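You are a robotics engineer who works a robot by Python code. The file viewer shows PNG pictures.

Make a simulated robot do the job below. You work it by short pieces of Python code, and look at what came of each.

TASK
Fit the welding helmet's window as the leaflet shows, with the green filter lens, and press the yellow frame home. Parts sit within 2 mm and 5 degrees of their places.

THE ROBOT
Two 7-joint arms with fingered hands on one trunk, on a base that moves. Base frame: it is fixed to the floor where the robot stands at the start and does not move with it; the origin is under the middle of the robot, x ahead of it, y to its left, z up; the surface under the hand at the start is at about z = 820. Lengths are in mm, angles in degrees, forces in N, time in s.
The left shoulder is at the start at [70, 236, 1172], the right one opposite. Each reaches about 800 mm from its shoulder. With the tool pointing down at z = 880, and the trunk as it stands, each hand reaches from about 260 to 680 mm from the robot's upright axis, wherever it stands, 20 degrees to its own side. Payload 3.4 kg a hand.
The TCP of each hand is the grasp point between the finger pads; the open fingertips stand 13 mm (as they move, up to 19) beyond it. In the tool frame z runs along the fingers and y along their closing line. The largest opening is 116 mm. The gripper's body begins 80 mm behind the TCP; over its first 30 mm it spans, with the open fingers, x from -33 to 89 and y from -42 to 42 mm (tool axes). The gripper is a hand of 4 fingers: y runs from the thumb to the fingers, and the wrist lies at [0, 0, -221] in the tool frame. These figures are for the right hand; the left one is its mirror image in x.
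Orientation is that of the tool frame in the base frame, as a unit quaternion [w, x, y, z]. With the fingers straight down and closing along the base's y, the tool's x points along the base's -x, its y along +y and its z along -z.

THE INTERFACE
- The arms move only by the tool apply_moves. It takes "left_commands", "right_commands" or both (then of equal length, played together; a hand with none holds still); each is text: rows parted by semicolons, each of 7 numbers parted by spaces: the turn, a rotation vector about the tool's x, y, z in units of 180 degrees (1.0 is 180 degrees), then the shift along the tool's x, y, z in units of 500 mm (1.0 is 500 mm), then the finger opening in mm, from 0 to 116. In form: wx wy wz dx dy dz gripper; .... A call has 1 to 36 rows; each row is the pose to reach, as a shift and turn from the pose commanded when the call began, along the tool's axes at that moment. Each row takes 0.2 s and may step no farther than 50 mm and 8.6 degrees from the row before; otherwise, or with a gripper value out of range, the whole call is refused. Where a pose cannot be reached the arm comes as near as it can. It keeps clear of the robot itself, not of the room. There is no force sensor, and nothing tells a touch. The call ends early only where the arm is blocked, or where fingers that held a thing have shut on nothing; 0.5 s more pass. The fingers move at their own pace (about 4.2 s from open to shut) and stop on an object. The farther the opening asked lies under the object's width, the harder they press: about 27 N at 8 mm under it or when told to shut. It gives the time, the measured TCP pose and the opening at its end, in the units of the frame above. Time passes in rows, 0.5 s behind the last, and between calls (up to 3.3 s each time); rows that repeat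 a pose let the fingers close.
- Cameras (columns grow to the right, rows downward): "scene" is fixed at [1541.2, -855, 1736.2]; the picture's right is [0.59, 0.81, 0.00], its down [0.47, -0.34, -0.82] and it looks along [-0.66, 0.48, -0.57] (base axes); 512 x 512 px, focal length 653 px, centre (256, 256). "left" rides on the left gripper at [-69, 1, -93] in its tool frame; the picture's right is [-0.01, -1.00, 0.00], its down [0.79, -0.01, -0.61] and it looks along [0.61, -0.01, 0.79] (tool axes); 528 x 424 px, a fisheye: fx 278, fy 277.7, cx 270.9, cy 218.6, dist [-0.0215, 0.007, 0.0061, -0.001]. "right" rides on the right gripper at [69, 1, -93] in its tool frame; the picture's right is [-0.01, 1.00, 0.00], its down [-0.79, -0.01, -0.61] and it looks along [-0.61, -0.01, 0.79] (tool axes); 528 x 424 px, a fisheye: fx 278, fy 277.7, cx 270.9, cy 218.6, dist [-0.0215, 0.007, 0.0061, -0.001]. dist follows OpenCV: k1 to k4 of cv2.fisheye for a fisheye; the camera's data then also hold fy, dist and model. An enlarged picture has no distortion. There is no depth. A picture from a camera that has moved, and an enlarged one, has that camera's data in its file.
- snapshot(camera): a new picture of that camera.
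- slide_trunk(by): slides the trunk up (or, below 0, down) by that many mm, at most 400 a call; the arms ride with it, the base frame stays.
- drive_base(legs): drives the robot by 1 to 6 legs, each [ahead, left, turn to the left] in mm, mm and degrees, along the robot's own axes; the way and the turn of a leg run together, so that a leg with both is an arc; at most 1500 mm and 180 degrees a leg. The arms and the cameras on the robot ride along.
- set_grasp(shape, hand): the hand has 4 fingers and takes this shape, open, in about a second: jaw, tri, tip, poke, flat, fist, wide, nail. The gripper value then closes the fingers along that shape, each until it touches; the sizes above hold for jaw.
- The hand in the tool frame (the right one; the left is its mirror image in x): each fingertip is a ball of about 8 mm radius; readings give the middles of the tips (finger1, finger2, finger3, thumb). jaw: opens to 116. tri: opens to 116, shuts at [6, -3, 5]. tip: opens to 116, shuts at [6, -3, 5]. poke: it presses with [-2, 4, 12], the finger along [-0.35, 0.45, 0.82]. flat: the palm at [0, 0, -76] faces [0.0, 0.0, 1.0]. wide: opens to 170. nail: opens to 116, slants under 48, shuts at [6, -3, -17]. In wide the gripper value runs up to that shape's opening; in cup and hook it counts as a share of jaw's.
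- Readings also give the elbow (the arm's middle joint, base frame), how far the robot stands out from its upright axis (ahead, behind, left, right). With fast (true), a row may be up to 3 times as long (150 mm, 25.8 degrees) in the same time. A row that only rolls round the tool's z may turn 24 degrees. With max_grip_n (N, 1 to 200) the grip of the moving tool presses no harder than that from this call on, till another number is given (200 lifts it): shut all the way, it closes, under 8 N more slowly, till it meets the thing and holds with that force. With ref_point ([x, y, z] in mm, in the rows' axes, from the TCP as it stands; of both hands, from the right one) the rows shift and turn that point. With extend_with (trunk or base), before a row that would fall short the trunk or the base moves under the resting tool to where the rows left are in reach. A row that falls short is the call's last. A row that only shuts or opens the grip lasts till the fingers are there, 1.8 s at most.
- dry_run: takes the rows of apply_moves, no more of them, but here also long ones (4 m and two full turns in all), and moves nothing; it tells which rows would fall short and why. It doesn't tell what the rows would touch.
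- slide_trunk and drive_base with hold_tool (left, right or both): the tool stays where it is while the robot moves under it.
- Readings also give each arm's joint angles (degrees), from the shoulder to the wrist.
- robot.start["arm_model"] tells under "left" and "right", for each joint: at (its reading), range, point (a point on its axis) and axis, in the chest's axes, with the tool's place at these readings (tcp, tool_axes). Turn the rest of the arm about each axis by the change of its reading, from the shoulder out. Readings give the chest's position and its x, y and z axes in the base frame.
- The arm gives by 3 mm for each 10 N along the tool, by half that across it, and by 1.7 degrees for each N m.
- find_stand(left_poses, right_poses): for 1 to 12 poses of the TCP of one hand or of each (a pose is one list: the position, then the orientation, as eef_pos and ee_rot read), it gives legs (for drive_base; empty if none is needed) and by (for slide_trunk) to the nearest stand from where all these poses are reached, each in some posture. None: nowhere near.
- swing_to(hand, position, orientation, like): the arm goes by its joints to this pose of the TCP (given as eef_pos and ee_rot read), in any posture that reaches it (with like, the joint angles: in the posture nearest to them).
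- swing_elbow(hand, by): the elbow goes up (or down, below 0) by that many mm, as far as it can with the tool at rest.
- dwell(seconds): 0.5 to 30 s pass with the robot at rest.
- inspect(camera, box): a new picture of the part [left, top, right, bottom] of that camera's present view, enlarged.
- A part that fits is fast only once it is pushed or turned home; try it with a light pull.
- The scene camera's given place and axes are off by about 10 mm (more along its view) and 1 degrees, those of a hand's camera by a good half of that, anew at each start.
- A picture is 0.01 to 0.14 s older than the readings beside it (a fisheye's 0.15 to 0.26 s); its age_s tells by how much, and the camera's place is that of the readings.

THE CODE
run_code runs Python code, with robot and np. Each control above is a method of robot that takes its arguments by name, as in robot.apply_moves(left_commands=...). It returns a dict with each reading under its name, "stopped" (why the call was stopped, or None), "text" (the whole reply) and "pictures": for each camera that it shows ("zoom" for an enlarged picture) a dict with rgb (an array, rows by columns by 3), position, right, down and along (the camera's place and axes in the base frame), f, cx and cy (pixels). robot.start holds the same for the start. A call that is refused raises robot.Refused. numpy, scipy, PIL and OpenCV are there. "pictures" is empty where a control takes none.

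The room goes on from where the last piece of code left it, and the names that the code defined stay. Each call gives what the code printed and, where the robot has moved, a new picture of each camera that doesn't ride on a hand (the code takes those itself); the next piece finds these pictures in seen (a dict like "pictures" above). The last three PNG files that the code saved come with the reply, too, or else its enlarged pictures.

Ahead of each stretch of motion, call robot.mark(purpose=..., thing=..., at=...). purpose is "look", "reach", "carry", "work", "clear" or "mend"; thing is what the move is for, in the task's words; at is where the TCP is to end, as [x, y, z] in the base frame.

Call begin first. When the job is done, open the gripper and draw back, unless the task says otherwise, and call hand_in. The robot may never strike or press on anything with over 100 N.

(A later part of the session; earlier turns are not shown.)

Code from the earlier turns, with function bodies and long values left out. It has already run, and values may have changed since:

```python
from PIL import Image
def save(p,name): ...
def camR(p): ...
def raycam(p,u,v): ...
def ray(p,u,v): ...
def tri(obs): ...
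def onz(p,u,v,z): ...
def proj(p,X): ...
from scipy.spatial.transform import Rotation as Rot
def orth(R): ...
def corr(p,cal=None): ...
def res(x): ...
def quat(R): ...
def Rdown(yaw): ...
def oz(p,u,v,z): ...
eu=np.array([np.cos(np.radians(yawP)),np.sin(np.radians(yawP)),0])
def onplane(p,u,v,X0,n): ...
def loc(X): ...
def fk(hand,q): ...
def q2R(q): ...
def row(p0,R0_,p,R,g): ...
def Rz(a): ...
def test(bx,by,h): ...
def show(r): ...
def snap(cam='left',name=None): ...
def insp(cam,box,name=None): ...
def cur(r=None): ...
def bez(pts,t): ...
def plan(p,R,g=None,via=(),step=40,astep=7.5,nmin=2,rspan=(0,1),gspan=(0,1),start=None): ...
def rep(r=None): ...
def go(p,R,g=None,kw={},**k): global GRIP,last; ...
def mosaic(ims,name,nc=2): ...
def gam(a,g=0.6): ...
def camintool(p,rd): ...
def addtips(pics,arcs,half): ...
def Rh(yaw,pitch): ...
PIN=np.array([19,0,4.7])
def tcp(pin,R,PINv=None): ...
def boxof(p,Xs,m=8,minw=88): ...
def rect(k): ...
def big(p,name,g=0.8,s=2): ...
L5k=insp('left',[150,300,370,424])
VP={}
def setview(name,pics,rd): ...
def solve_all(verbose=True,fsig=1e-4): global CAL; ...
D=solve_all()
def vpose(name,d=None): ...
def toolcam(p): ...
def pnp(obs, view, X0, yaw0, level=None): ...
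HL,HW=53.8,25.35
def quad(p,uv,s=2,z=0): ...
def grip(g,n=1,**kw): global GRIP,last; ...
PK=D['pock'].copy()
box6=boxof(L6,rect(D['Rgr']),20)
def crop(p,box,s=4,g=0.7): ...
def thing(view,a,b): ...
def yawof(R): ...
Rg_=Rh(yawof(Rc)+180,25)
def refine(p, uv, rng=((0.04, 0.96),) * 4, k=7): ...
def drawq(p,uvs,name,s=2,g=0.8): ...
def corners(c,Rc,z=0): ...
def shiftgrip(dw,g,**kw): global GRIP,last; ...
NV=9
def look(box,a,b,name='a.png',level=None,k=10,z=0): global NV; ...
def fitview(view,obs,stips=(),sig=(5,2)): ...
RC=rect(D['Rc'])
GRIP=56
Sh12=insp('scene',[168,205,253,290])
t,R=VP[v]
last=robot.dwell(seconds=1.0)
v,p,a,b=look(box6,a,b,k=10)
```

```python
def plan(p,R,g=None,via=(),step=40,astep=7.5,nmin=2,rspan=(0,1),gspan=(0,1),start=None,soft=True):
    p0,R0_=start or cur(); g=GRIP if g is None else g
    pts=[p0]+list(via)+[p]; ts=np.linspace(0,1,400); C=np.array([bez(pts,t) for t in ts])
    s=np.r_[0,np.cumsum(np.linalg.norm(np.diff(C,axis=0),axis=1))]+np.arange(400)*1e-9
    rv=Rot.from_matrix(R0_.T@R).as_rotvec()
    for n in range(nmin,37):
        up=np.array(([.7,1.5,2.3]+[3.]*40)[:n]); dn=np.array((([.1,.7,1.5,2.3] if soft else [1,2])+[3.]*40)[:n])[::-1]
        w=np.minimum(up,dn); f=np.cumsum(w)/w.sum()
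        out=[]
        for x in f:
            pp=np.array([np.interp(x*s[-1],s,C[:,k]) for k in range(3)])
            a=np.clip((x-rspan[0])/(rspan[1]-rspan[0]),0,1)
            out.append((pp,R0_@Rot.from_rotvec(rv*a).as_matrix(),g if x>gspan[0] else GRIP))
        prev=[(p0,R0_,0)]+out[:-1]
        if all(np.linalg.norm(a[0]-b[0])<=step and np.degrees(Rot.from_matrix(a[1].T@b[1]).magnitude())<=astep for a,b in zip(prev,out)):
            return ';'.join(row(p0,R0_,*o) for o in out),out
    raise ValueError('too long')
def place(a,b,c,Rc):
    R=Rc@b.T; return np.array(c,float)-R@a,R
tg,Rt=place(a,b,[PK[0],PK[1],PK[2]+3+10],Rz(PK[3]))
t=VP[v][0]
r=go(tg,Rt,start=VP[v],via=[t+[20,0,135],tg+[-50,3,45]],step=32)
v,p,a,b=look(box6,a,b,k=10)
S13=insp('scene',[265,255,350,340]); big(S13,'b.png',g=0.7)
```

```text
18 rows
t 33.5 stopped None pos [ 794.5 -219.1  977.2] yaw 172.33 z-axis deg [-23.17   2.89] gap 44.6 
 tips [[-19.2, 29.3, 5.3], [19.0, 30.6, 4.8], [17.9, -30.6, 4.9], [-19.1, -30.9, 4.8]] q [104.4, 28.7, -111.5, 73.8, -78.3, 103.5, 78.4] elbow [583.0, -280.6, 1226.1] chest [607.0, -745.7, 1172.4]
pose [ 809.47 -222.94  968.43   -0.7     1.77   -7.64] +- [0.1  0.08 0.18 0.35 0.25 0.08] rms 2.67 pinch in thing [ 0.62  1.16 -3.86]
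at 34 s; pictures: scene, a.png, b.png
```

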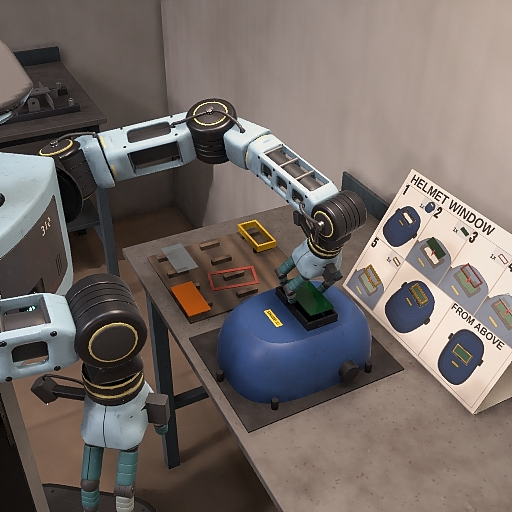

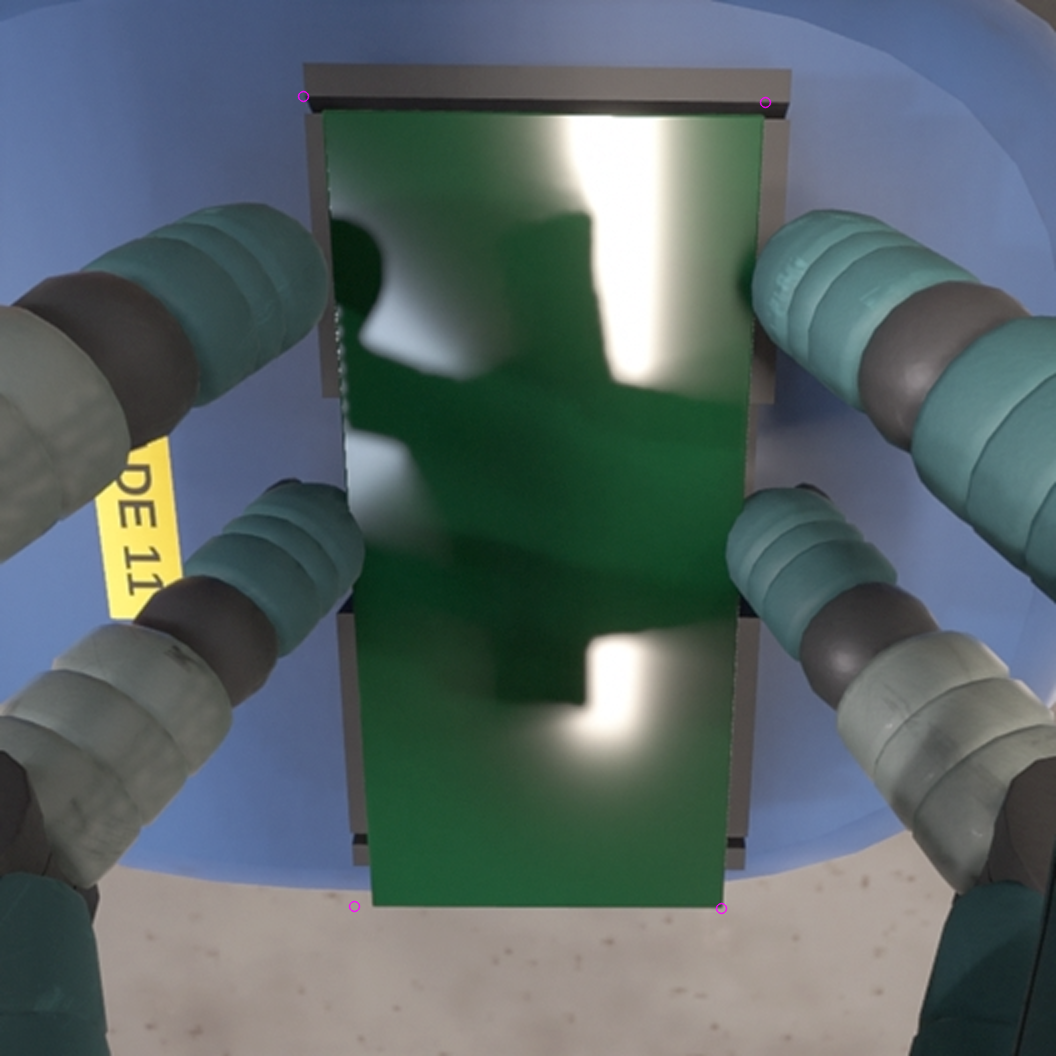

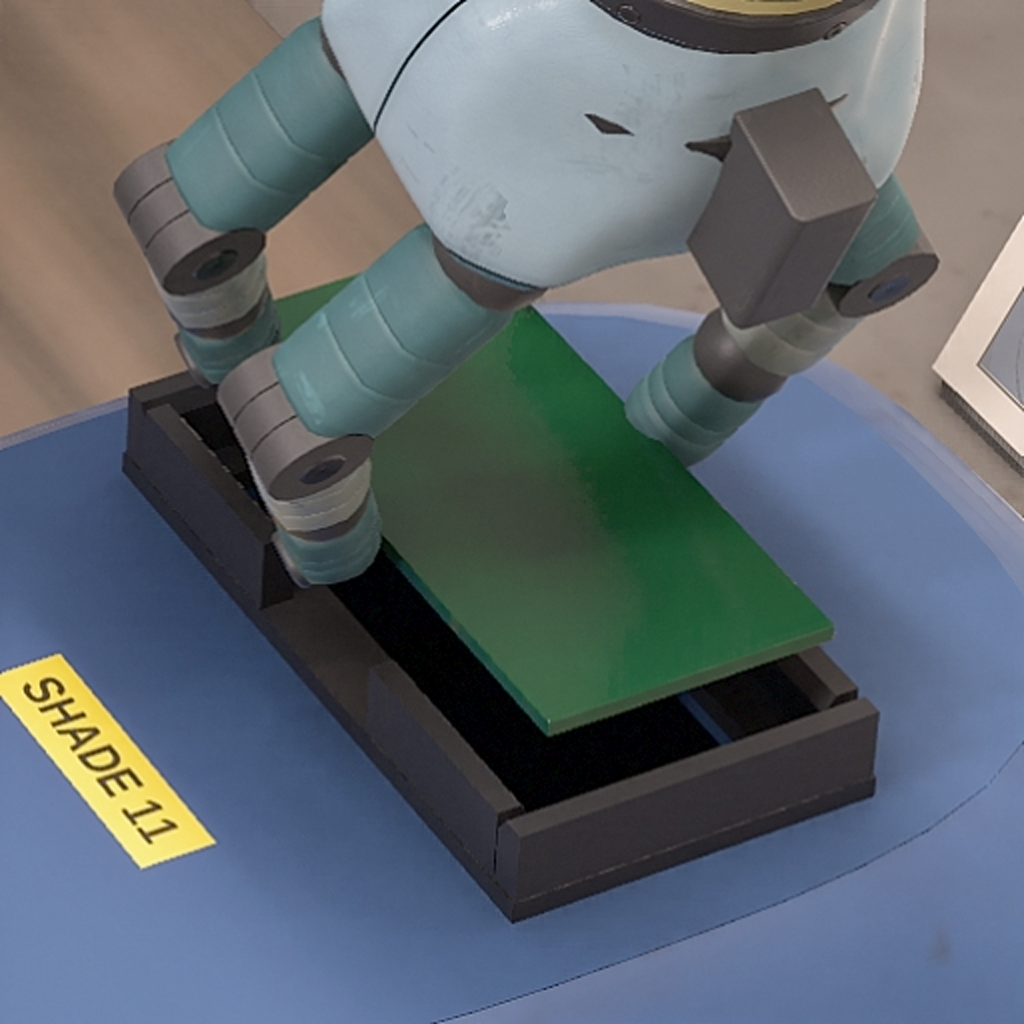

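```python
A_,B_,w_,H_,N_=PK[4:9]
def pk3(x,y,z=0): return PK[:3]+Rz(PK[3])@[x,y,z]
PKP=[pk3(-A_,-B_),pk3(-A_,B_),pk3(A_,B_),pk3(A_,-B_),pk3(-N_,-B_),pk3(-N_,B_),pk3(N_,B_),pk3(N_,-B_)]
def inpocket(T,a,b):
    c=T[0]+T[1]@a;R=Rz(PK[3]).T@T[1]@b
    print('in pocket frame: centre',Rz(PK[3]).T@(c-PK[:3]),'rot',Rot.from_matrix(R).as_euler('xyz',degrees=True))
uv=refine(p,np.array([(323,110),(764,115),(722,908),(372,906)])/2,k=2.5);print(uv*2)
a,b=pnp(quad(p,uv,1),v,[810,-222,965],-7.5)
T=fitview(v,[(p,q[0]/2,q[1]/2,X) for q,X in zip([(303,63),(792,70),(745,869),(353,865),(322,397),(775,404),(761,618),(337,614)],PKP)],sig=(3,0.3))
inpocket(T,a,b)
print([2*proj(corr(S13),X) for X in corners(T[0]+T[1]@a,T[1]@b)],[2*proj(corr(S13),X) for X in PKP[:4]])
```

```text
[[323.36 109.42]
 [764.45 118.63]
 [721.83 907.97]
 [372.62 906.86]]
pose [ 810.64 -222.12  965.63   -0.68    0.49   -7.53] +- [0.11 0.09 0.19 0.37 0.27 0.08] rms 0.61 pinch in thing [-0.54  0.16 -1.09]
l15 pinch [ 811.09 -221.69  965.62] offset [ 0.98  0.21  1.08  0.02 -0.02  0.01] +- [0.12 0.12 0.19 0.24 0.19 0.09] rms 0.48
in pocket frame: centre [ 1.5   0.58 15.66] rot [-0.66  0.48  0.  ]
[array([197.2, 324.1]), array([471.41, 241.02]), array([835.35, 628.48]), array([549.2 , 723.51])] [array([128.32, 389.11]), array([472.67, 280.44]), array([881.05, 712.38]), array([519.56, 838.14])]
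at 34 s; pictures: none, as the robot has not moved
```

```python
tg,Rt=place(a,b,pk3(0,0,3.5),Rz(PK[3])@Rot.from_euler('xy',[-0.4,0.2],degrees=True).as_matrix())
r=go(tg,Rt,start=T,step=7,nmin=4)
def shot(box=None,name='a.png',sbox=[265,255,350,340]):
    global NV
    NV+=1;v='l%d'%NV;p=insp('left',box or box6);setview(v,[p],last);big(p,name,g=0.7)
    s=insp('scene',sbox);big(s,'b.png',g=0.7)
    print(v,'pinch by readings',VP[v][0]+VP[v][1]@PIN)
    return v,p,s
v,p,sp=shot()
```

```text
4 rows
t 34.8 stopped None pos [ 793.3 -220.1  964.3] yaw 172.33 z-axis deg [-23.17   2.89] gap 44.6 
 tips [[-19.2, 29.3, 5.3], [19.0, 30.6, 4.8], [17.9, -30.6, 4.9], [-19.1, -30.9, 4.8]] q [103.2, 29.0, -111.9, 74.5, -79.0, 102.1, 78.9] elbow [585.7, -280.2, 1218.5] chest [607.0, -745.7, 1172.4]
l16 pinch by readings [ 808.3  -222.56  951.54]
at 35 s; pictures: scene, a.png, b.png
```

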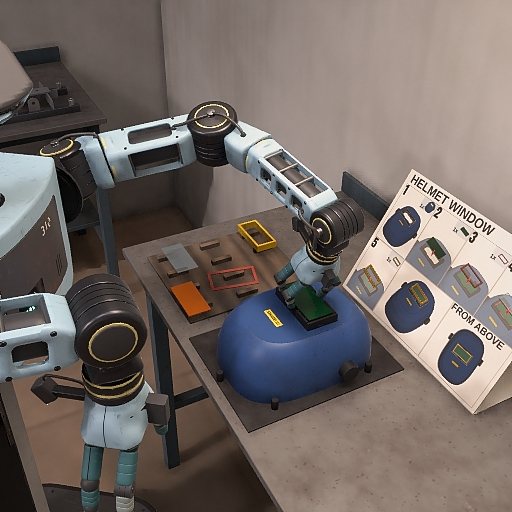

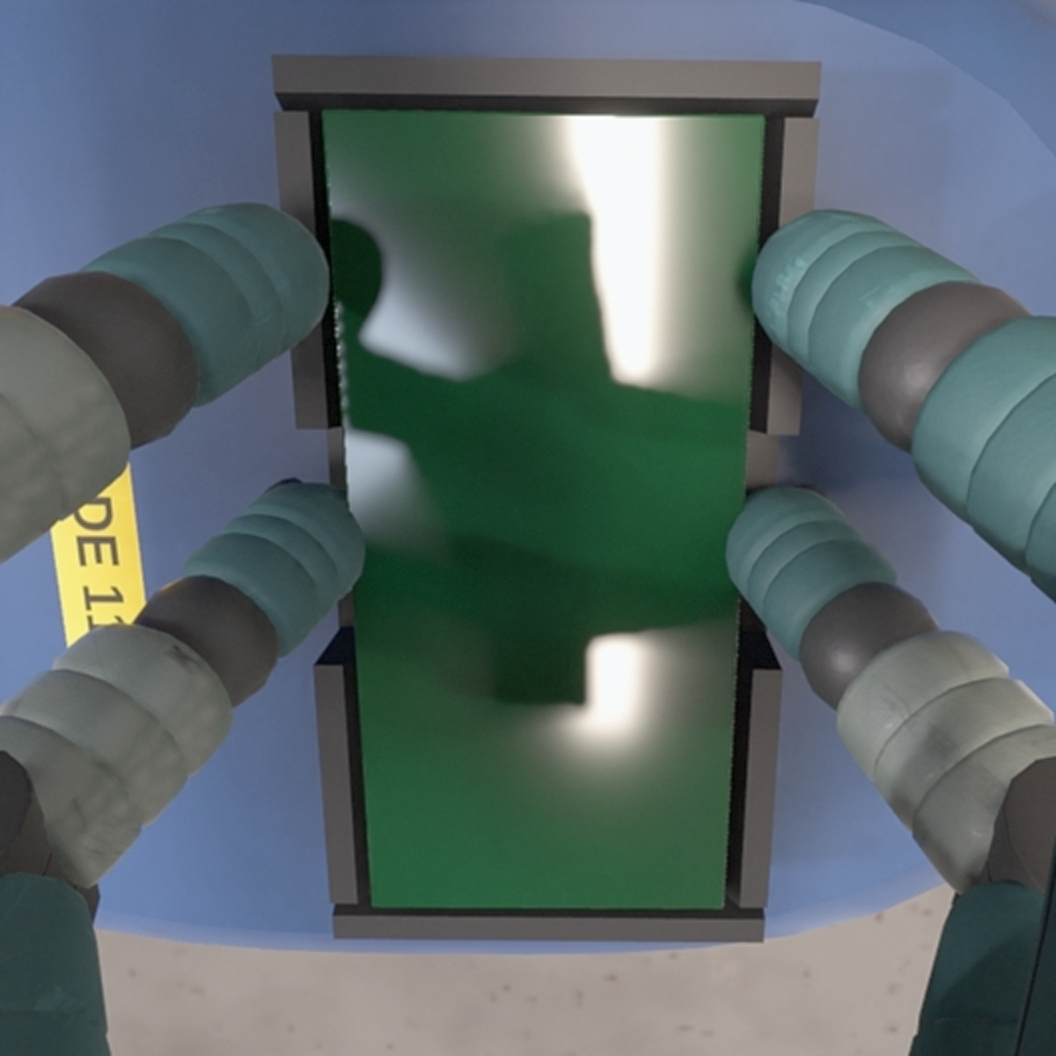

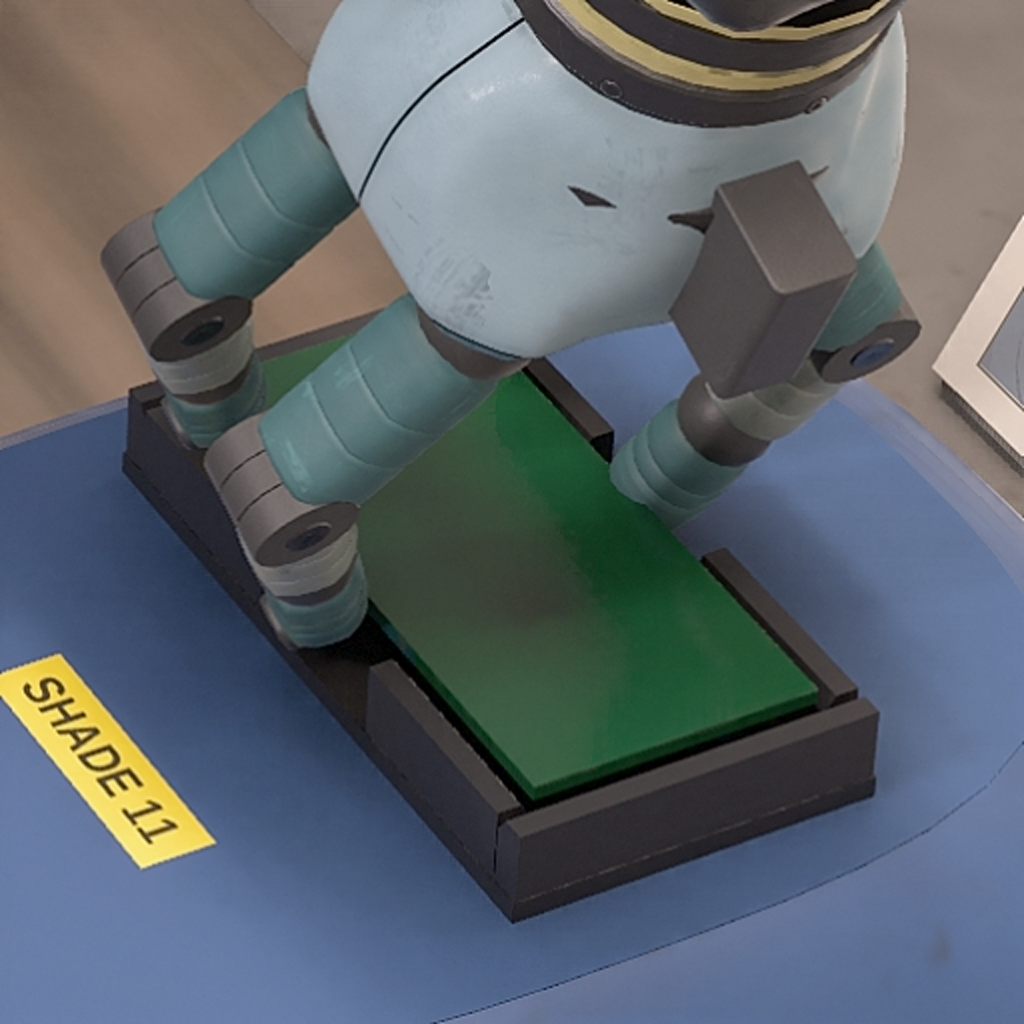

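```python
def pocketview(v,p,uvs):
    return fitview(v,[(p,q[0]/2,q[1]/2,X) for q,X in zip(uvs,PKP) if q is not None],sig=(3,0.3))
T=pocketview(v,p,[(271,55),(821,63),(763,942),(334,938),(297,428),(800,435),(781,670),(315,665)])
inpocket(T,a,b)
tg,Rt=place(a,b,pk3(0,0,-3.0),T[1]@b)
r=go(tg,Rt,start=T,step=4,nmin=4)
v,p,sp=shot()
```

```text
l16 pinch [ 809.11 -222.09  952.39] offset [ 0.81  0.47  0.85 -0.02  0.05  0.01] +- [0.09 0.08 0.16 0.22 0.17 0.08] rms 0.56
in pocket frame: centre [-0.42 -0.08  2.43] rot [-0.66  0.54 -0.02]
4 rows
t 35.9 stopped None pos [ 795.4 -219.9  955.8] yaw 172.45 z-axis deg [-23.17   2.87] gap 44.6 
 tips [[-19.2, 29.3, 5.3], [19.0, 30.6, 4.8], [17.9, -30.6, 4.9], [-19.1, -30.9, 4.8]] q [102.5, 28.5, -112.1, 73.9, -79.2, 101.5, 78.9] elbow [583.4, -281.9, 1214.4] chest [606.4, -747.4, 1171.6]
l17 pinch by readings [ 810.13 -222.41  944.75]
at 36 s; pictures: scene, a.png, b.png
```

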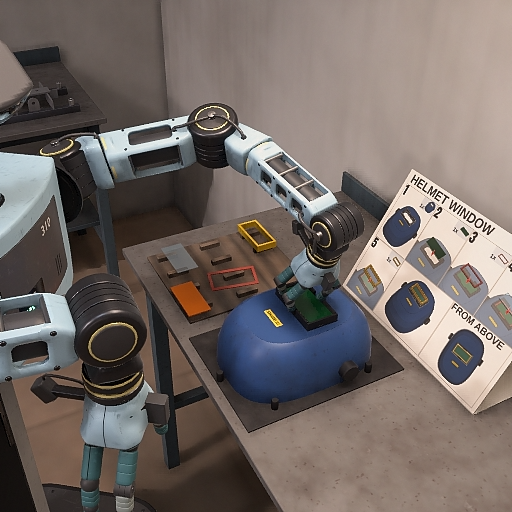

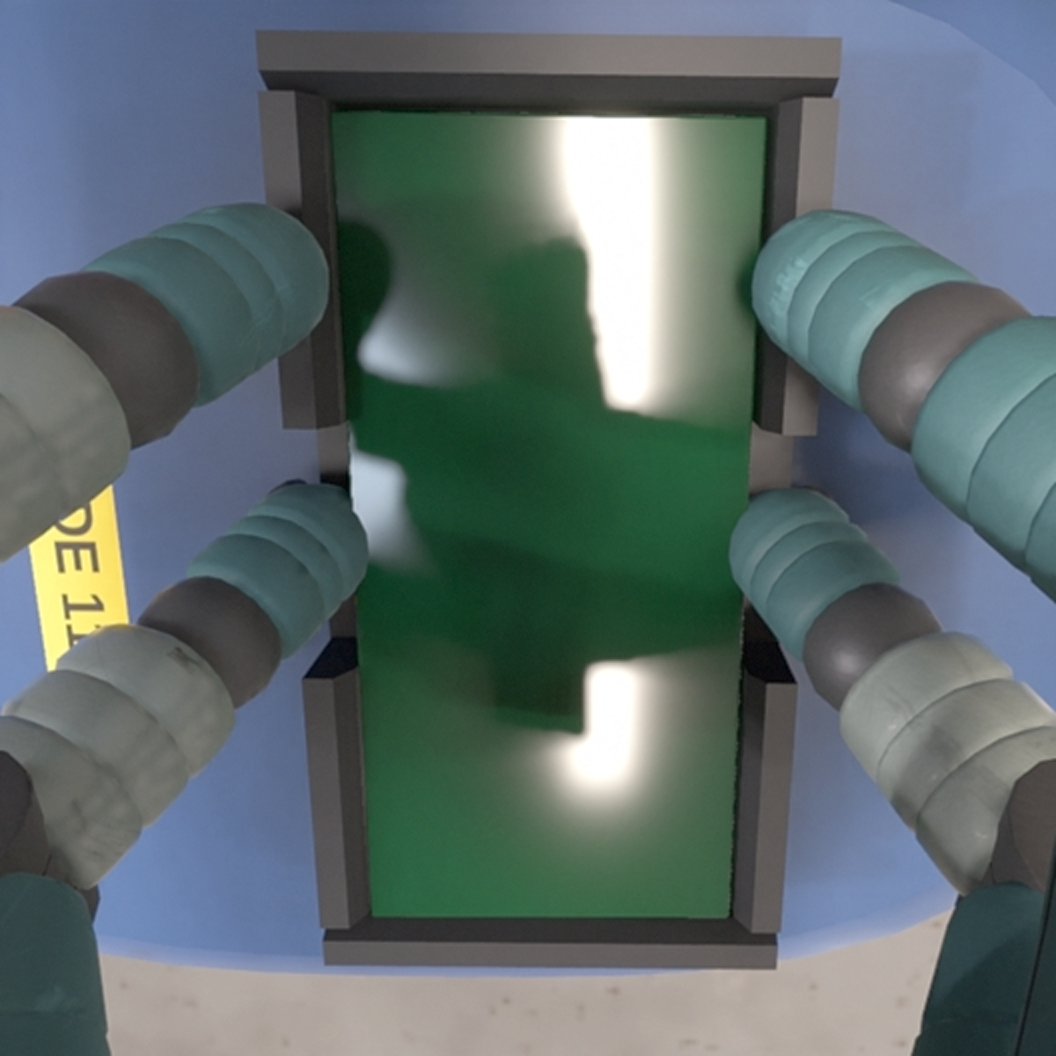

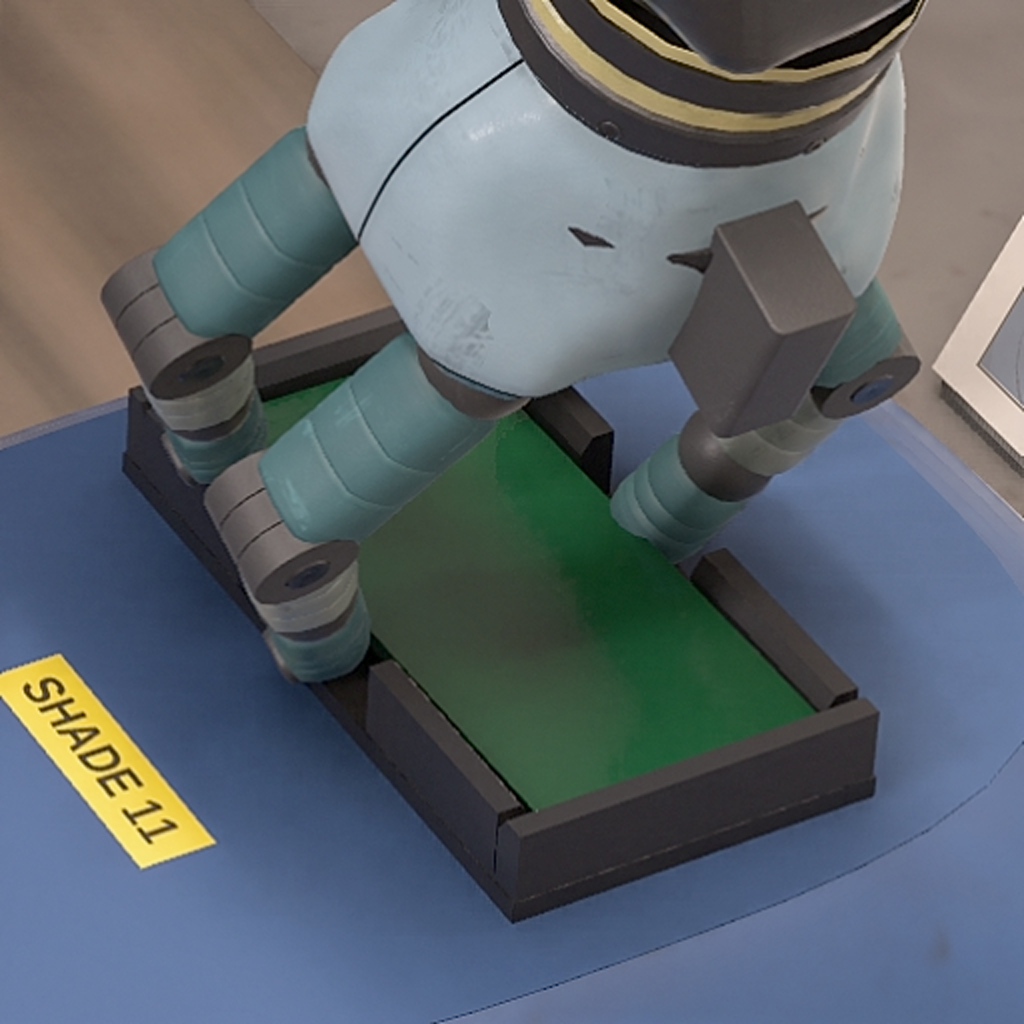

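```python
T=pocketview(v,p,[(256,30),(843,38),(776,969),(325,965),(283,428),(817,436),(797,684),(303,678)])
robot.mark(purpose='clear',thing='green filter lens',at=[float(x) for x in T[0]+[0,0,40]])
t,R=T
rows=[row(t,R,t,R,58)]+[row(t,R,t+[dx,0,dz],R,g) for dx,dz,g in ((0,5,62),(0,16,67),(-3,30,72),(-9,40,77),(-12,43,80))]
last=robot.apply_moves(left_commands=';'.join(rows));GRIP=80;rep()
v,p,sp=shot()
print('orange block',[oz(L5k,u/2,w/2,837) for u,w in ((124,430),(127,487))],'orange corner',oz(L5k,15,205.5,840),oz(L5k,43,449,840))
print('gasket block',[oz(L5k,u/2,w/2,837) for u,w in ((479,433),(479,490),(755,494))],[oz(L5k,u/2,w/2,837) for u,w in ((482,742),(740,744))])
GQ=np.array([D['Pg%d'%i] for i in range(4)]);GC=GQ.mean(0)
gl=(GQ[1]-GQ[0]+GQ[2]-GQ[3]);gl/=np.linalg.norm(gl);gw=(GQ[0]-GQ[3]+GQ[1]-GQ[2]);gw-=gl*(gw@gl);gw/=np.linalg.norm(gw);GR=np.array([gl,gw,np.cross(gl,gw)]).T
print(GC,GR,GC+5*gw-66*gl,GC+5*gw+66*gl)
```

```text
l17 pinch [ 810.21 -222.89  946.11] offset [ 0.08 -0.48  1.36 -0.03  0.08  0.03] +- [0.08 0.07 0.14 0.21 0.16 0.07] rms 0.53
t 38.2 stopped None pos [ 781.8 -220.5 1000.6] yaw 172.36 z-axis deg [-22.96   2.99] gap 80.9 
 tips [[-19.2, 48.3, 4.9], [19.5, 48.3, 4.6], [18.7, -48.1, 4.4], [-18.8, -47.2, 4.5]] q [107.1, 31.8, -110.4, 77.7, -77.7, 105.9, 79.0] elbow [569.7, -277.6, 1233.2] chest [606.9, -747.1, 1171.5]
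l18 pinch by readings [ 797.65 -222.64  988.79]
orange block [array([ 519.6 , -289.87,  837.  ]), array([ 531.09, -291.85,  837.  ])] orange corner [ 511.61 -302.71  840.  ] [ 619.2  -317.66  840.  ]
gasket block [array([ 527.42, -229.43,  837.  ]), array([ 539.01, -231.03,  837.  ]), array([ 545.6 , -183.08,  837.  ])] [array([ 594.74, -238.17,  837.  ]), array([ 601.09, -190.16,  837.  ])]
[ 546.05 -215.11  834.48] [[ 0.32 -0.91  0.25]
 [ 0.95  0.31 -0.08]
 [-0.    0.26  0.97]] [ 520.05 -275.96  835.78] [ 562.92 -151.12  835.78]
at 38 s; pictures: scene, a.png, b.png
```

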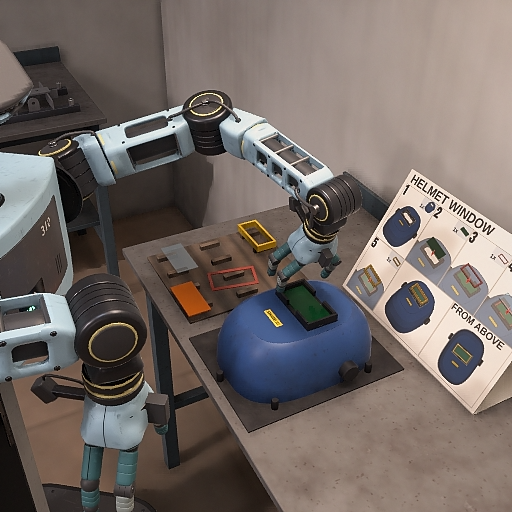

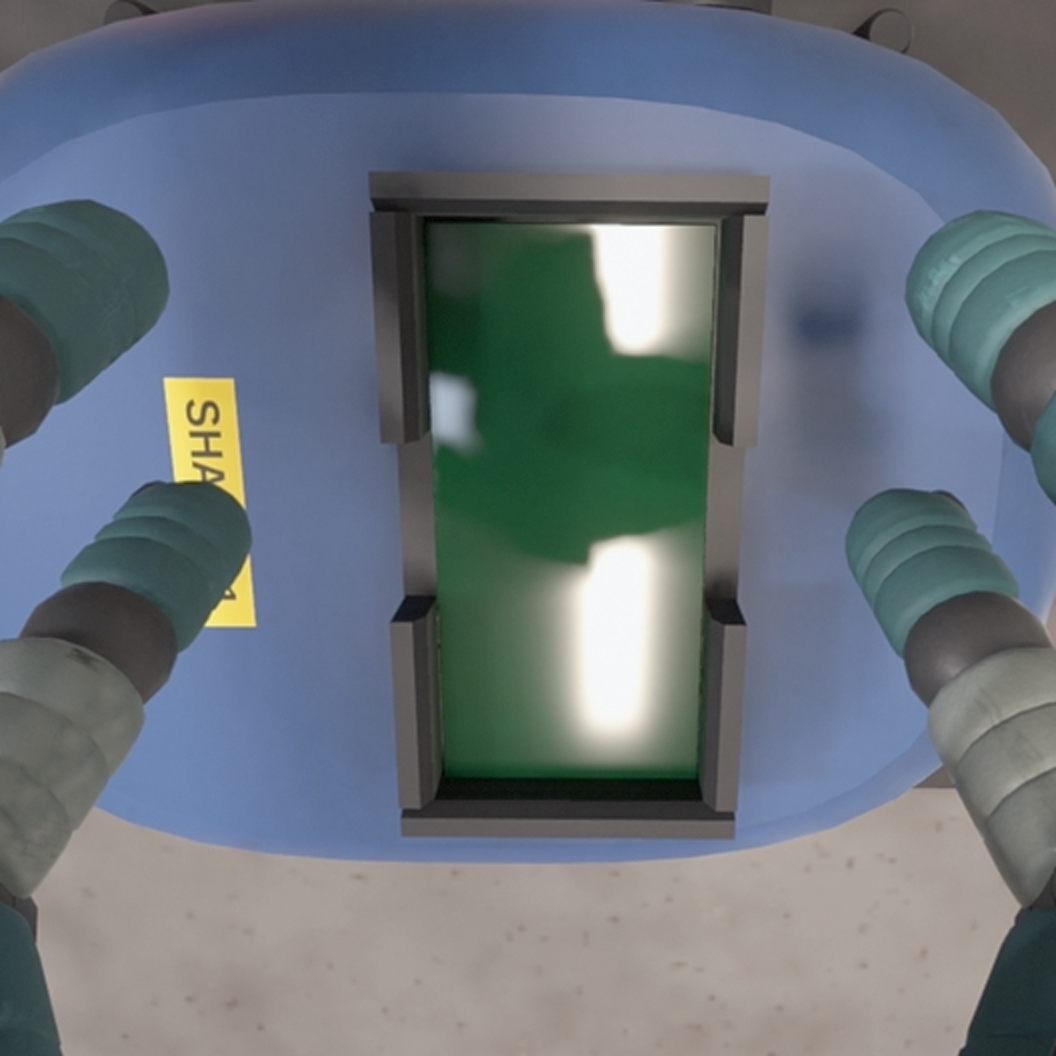

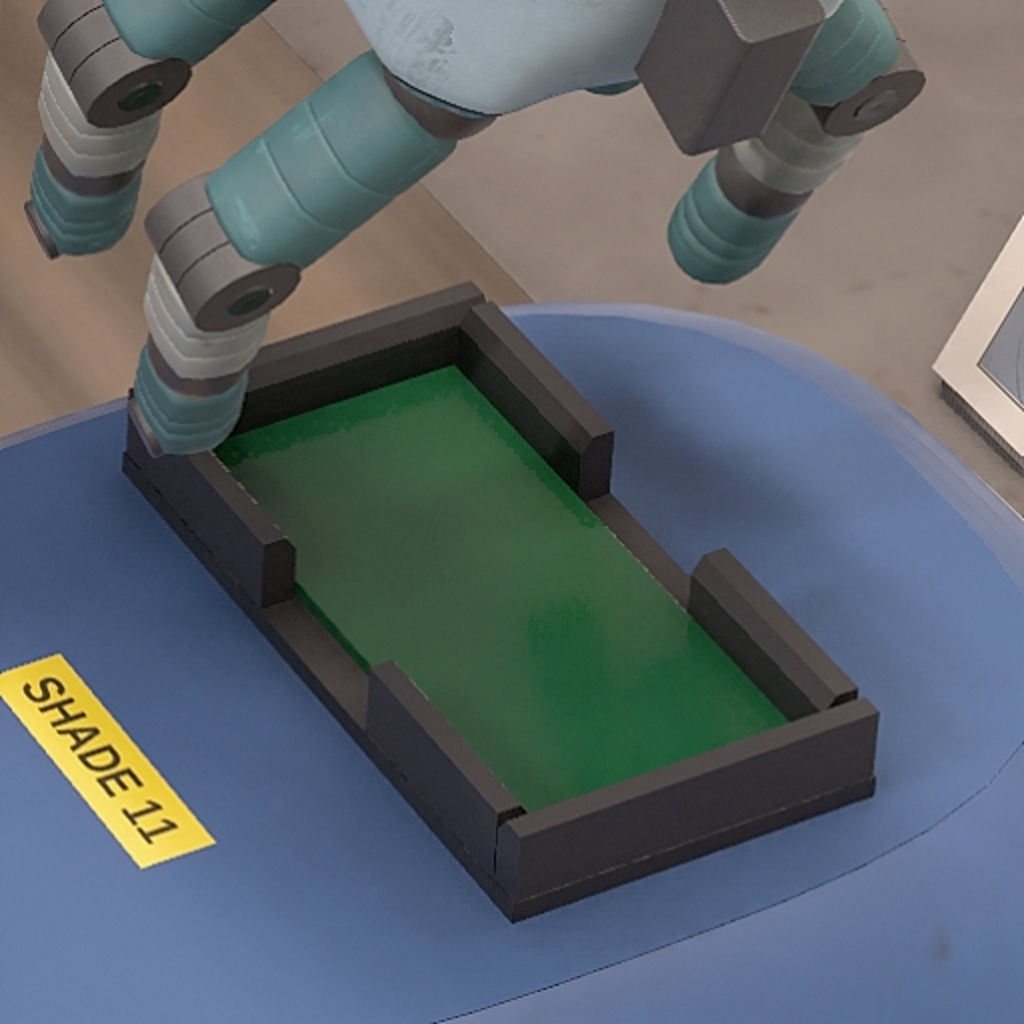

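```python
Rk=Rh(161.1,25)
gp=GC+5*gw-1.2*GR[:,2]
robot.mark(purpose='reach',thing='red gasket',at=[float(x) for x in tcp(gp,Rk)])
tg=tcp(gp+[0,0,18],Rk)
r=go(tg,Rk,116,start=VP[v],via=[[600,-215,1025],tg+[0,0,100]],step=40)
boxw=[110,55,410,355]
v,p,sp=shot([105,80,425,400],sbox=[190,225,275,310])
print([2*proj(corr(p),X) for X in GQ])
```

```text
13 rows
t 41.2 stopped None pos [ 526.5 -208.   863.5] yaw 161.32 z-axis deg [-22.72   7.94] gap 115.5 
 tips [[-19.0, 65.6, 5.5], [18.9, 66.2, 5.1], [18.9, -66.1, 4.4], [-18.8, -65.7, 4.6]] q [104.8, 83.9, -125.9, 120.7, -110.7, 93.5, 65.5] elbow [333.6, -303.9, 1168.2] chest [606.2, -746.9, 1171.9]
l19 pinch by readings [ 540.52 -213.25  851.13]
[array([215.16, 380.09]), array([816.31, 387.67]), array([768.94, 603.35]), array([267.08, 598.21])]
at 41 s; pictures: scene, a.png, b.png
```

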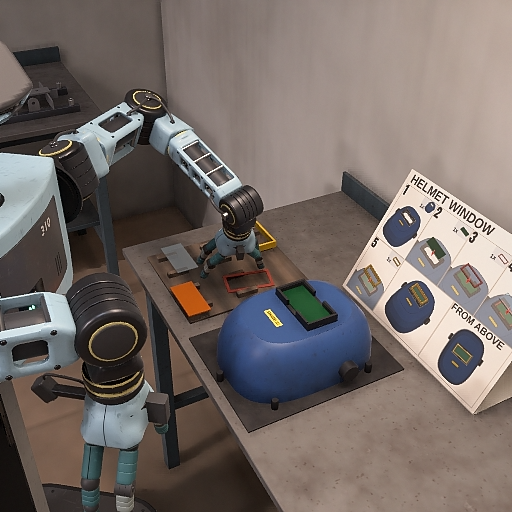

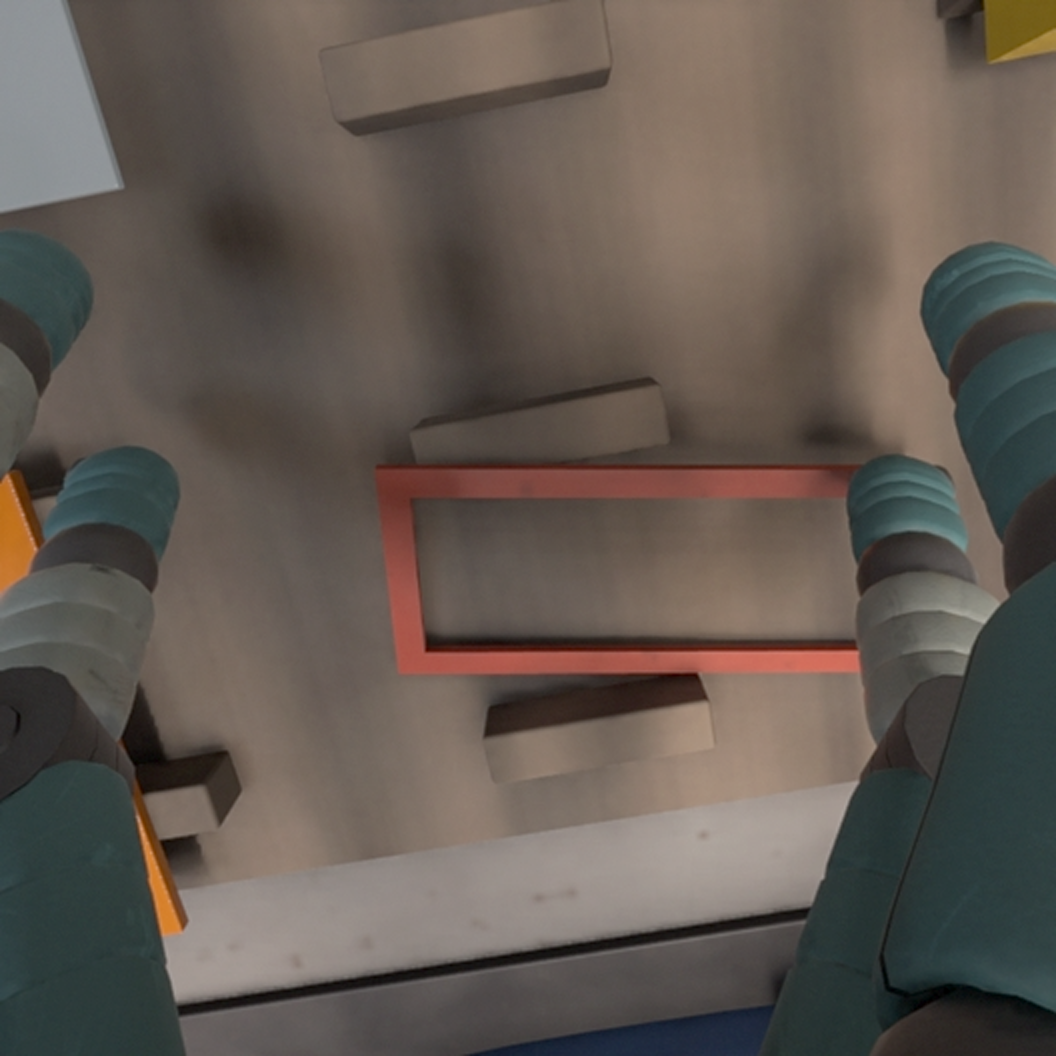

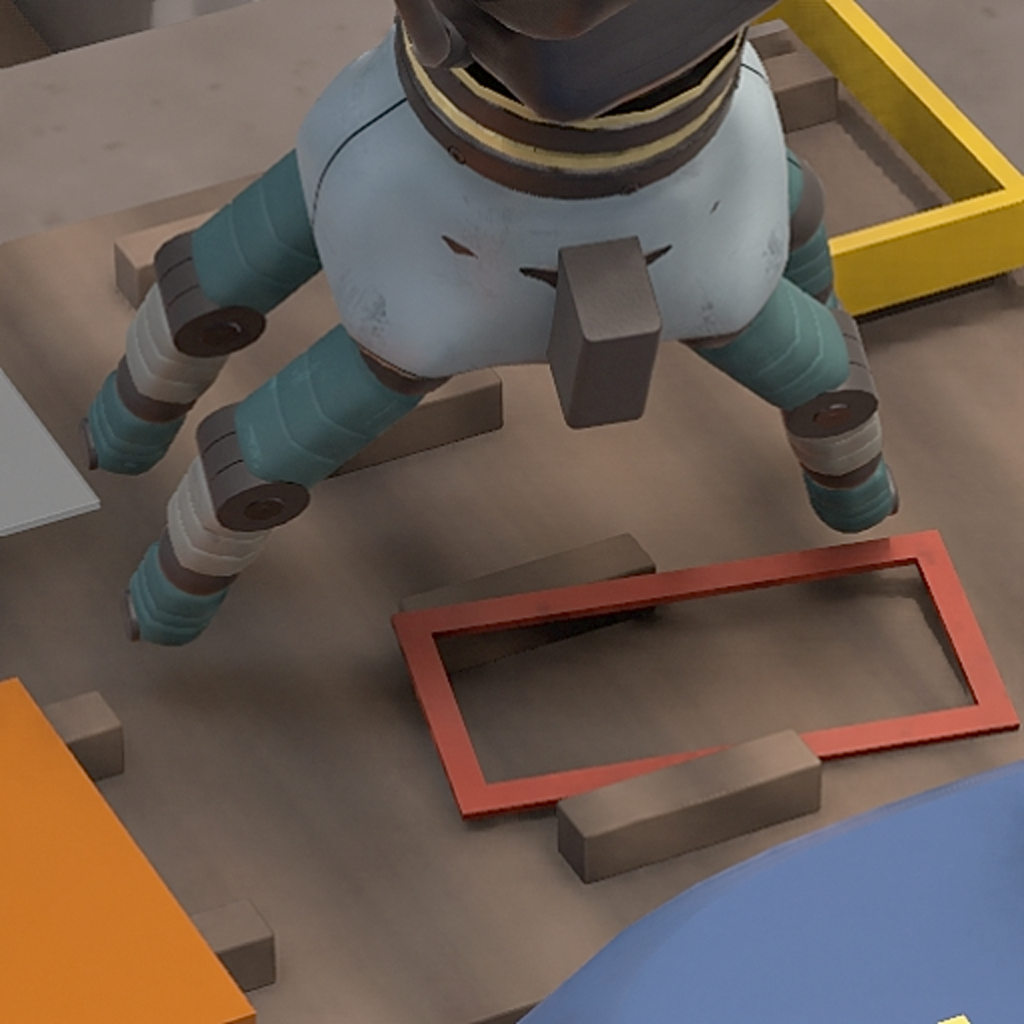

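```python
GM=[(-HL,HW,0),(HL,HW,0),(HL,-HW,0),(-HL,-HW,0)]; GI=[(-HL+6,HW-6,0),(HL-6,HW-6,0),(HL-6,-HW+6,0),(-HL+6,-HW+6,0)]
ob=[(sp,q[0]/2,q[1]/2,m) for q,m in zip([(391,615),(938,529),(1020,724),(463,815)],GM)]+[(p,188,234,GM[0]),(p,199,336.5,GM[3]),(p,205.5,249,GI[0]),(p,213,325.5,GI[3])]
ag,bg=pnp(ob,v,[565,-195,834],71)
GC2,GR2=thing(v,ag,bg);print(GC2,GR2,[GC2+GR2@m for m in GM])
print([2*proj(corr(o[0]),GC2+GR2@o[3]) for o in ob])
print('static check',2*proj(corr(p),RC[2]),2*proj(corr(sp),RC[2]))
p2=snap('left','a.png'); s2=insp('scene',[190,225,275,310],'b.png')
print(np.abs(s2['rgb'].astype(int)-sp['rgb']).mean())
```

```text
pose [ 572.15 -192.74  834.22   11.86    0.19   70.87] +- [0.18 0.13 0.18 0.3  0.22 0.2 ] rms 6.44 pinch in thing [-29.8   26.13  11.7 ]
[ 572.15 -192.74  834.22] [[ 0.33 -0.92  0.2 ]
 [ 0.94  0.32 -0.06]
 [-0.    0.21  0.98]] [array([ 531.09, -235.42,  839.6 ]), array([ 566.35, -133.76,  839.26]), array([ 613.22, -150.06,  828.83]), array([ 577.95, -251.71,  829.18])]
[array([383.56, 612.95]), array([933.57, 526.48]), array([1008.21,  724.43]), array([446.95, 816.25]), array([388.04, 470.65]), array([407.55, 677.1 ]), array([422.31, 499.09]), array([433.58, 656.13])]
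static check [120.03 191.29] [101.26 502.42]
0.7960179646809896
at 41 s; pictures: a.png, b.png
```

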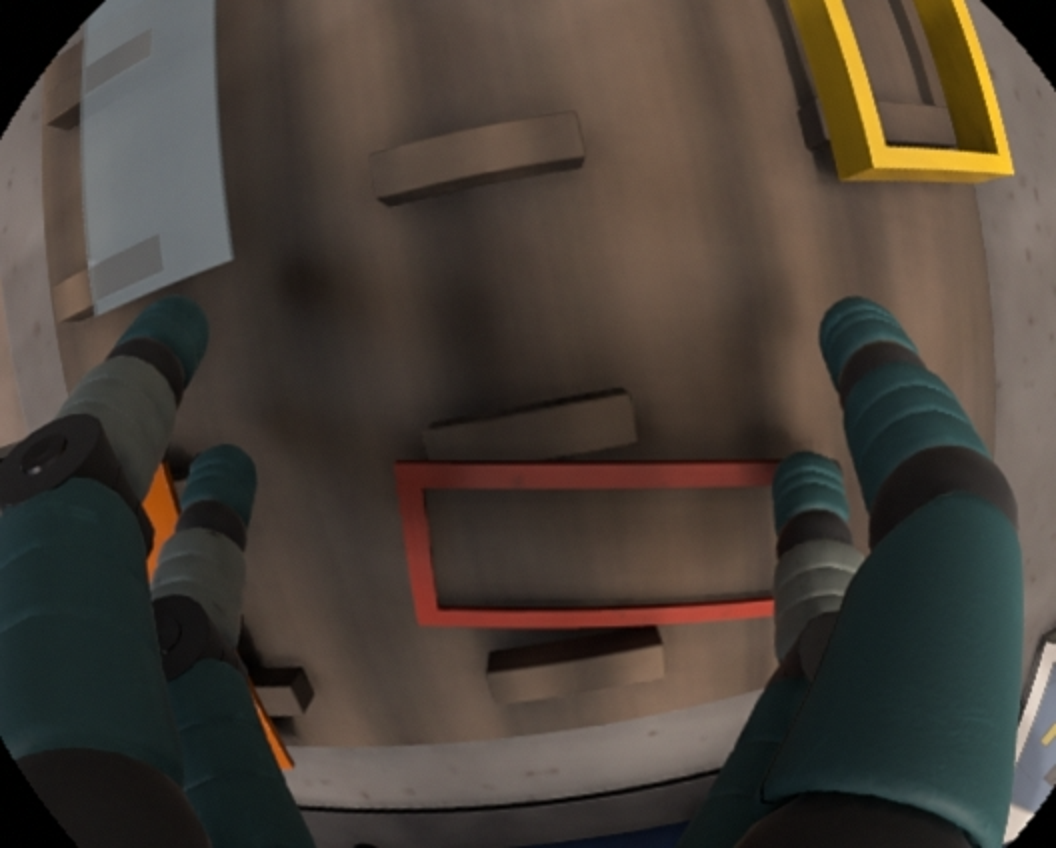

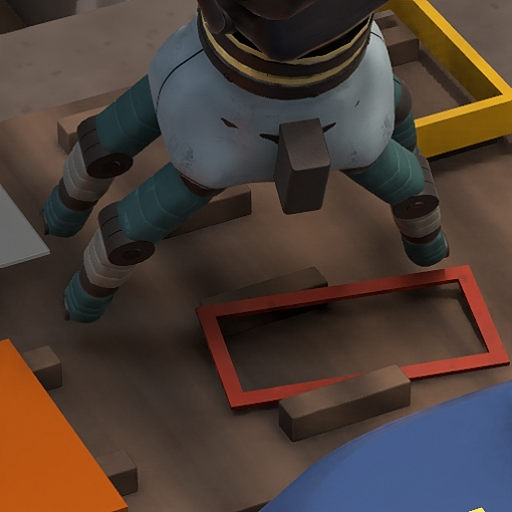

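```python
last=robot.dwell(seconds=1.5); rep()
v,p,sp=shot([105,80,425,400],sbox=[200,230,285,315])
```

```text
t 42.7 stopped None pos [ 526.4 -207.9  863.4] yaw 161.30 z-axis deg [-22.64   7.82] gap 115.5 
 tips [[-19.0, 65.6, 5.5], [18.9, 66.2, 5.1], [18.9, -66.1, 4.4], [-18.8, -65.7, 4.6]] q [104.8, 83.9, -125.9, 120.7, -110.7, 93.5, 65.5] elbow [333.6, -303.9, 1168.2] chest [606.2, -746.9, 1171.9]
l20 pinch by readings [ 540.45 -213.17  851.11]
at 43 s; pictures: scene, a.png, b.png
```

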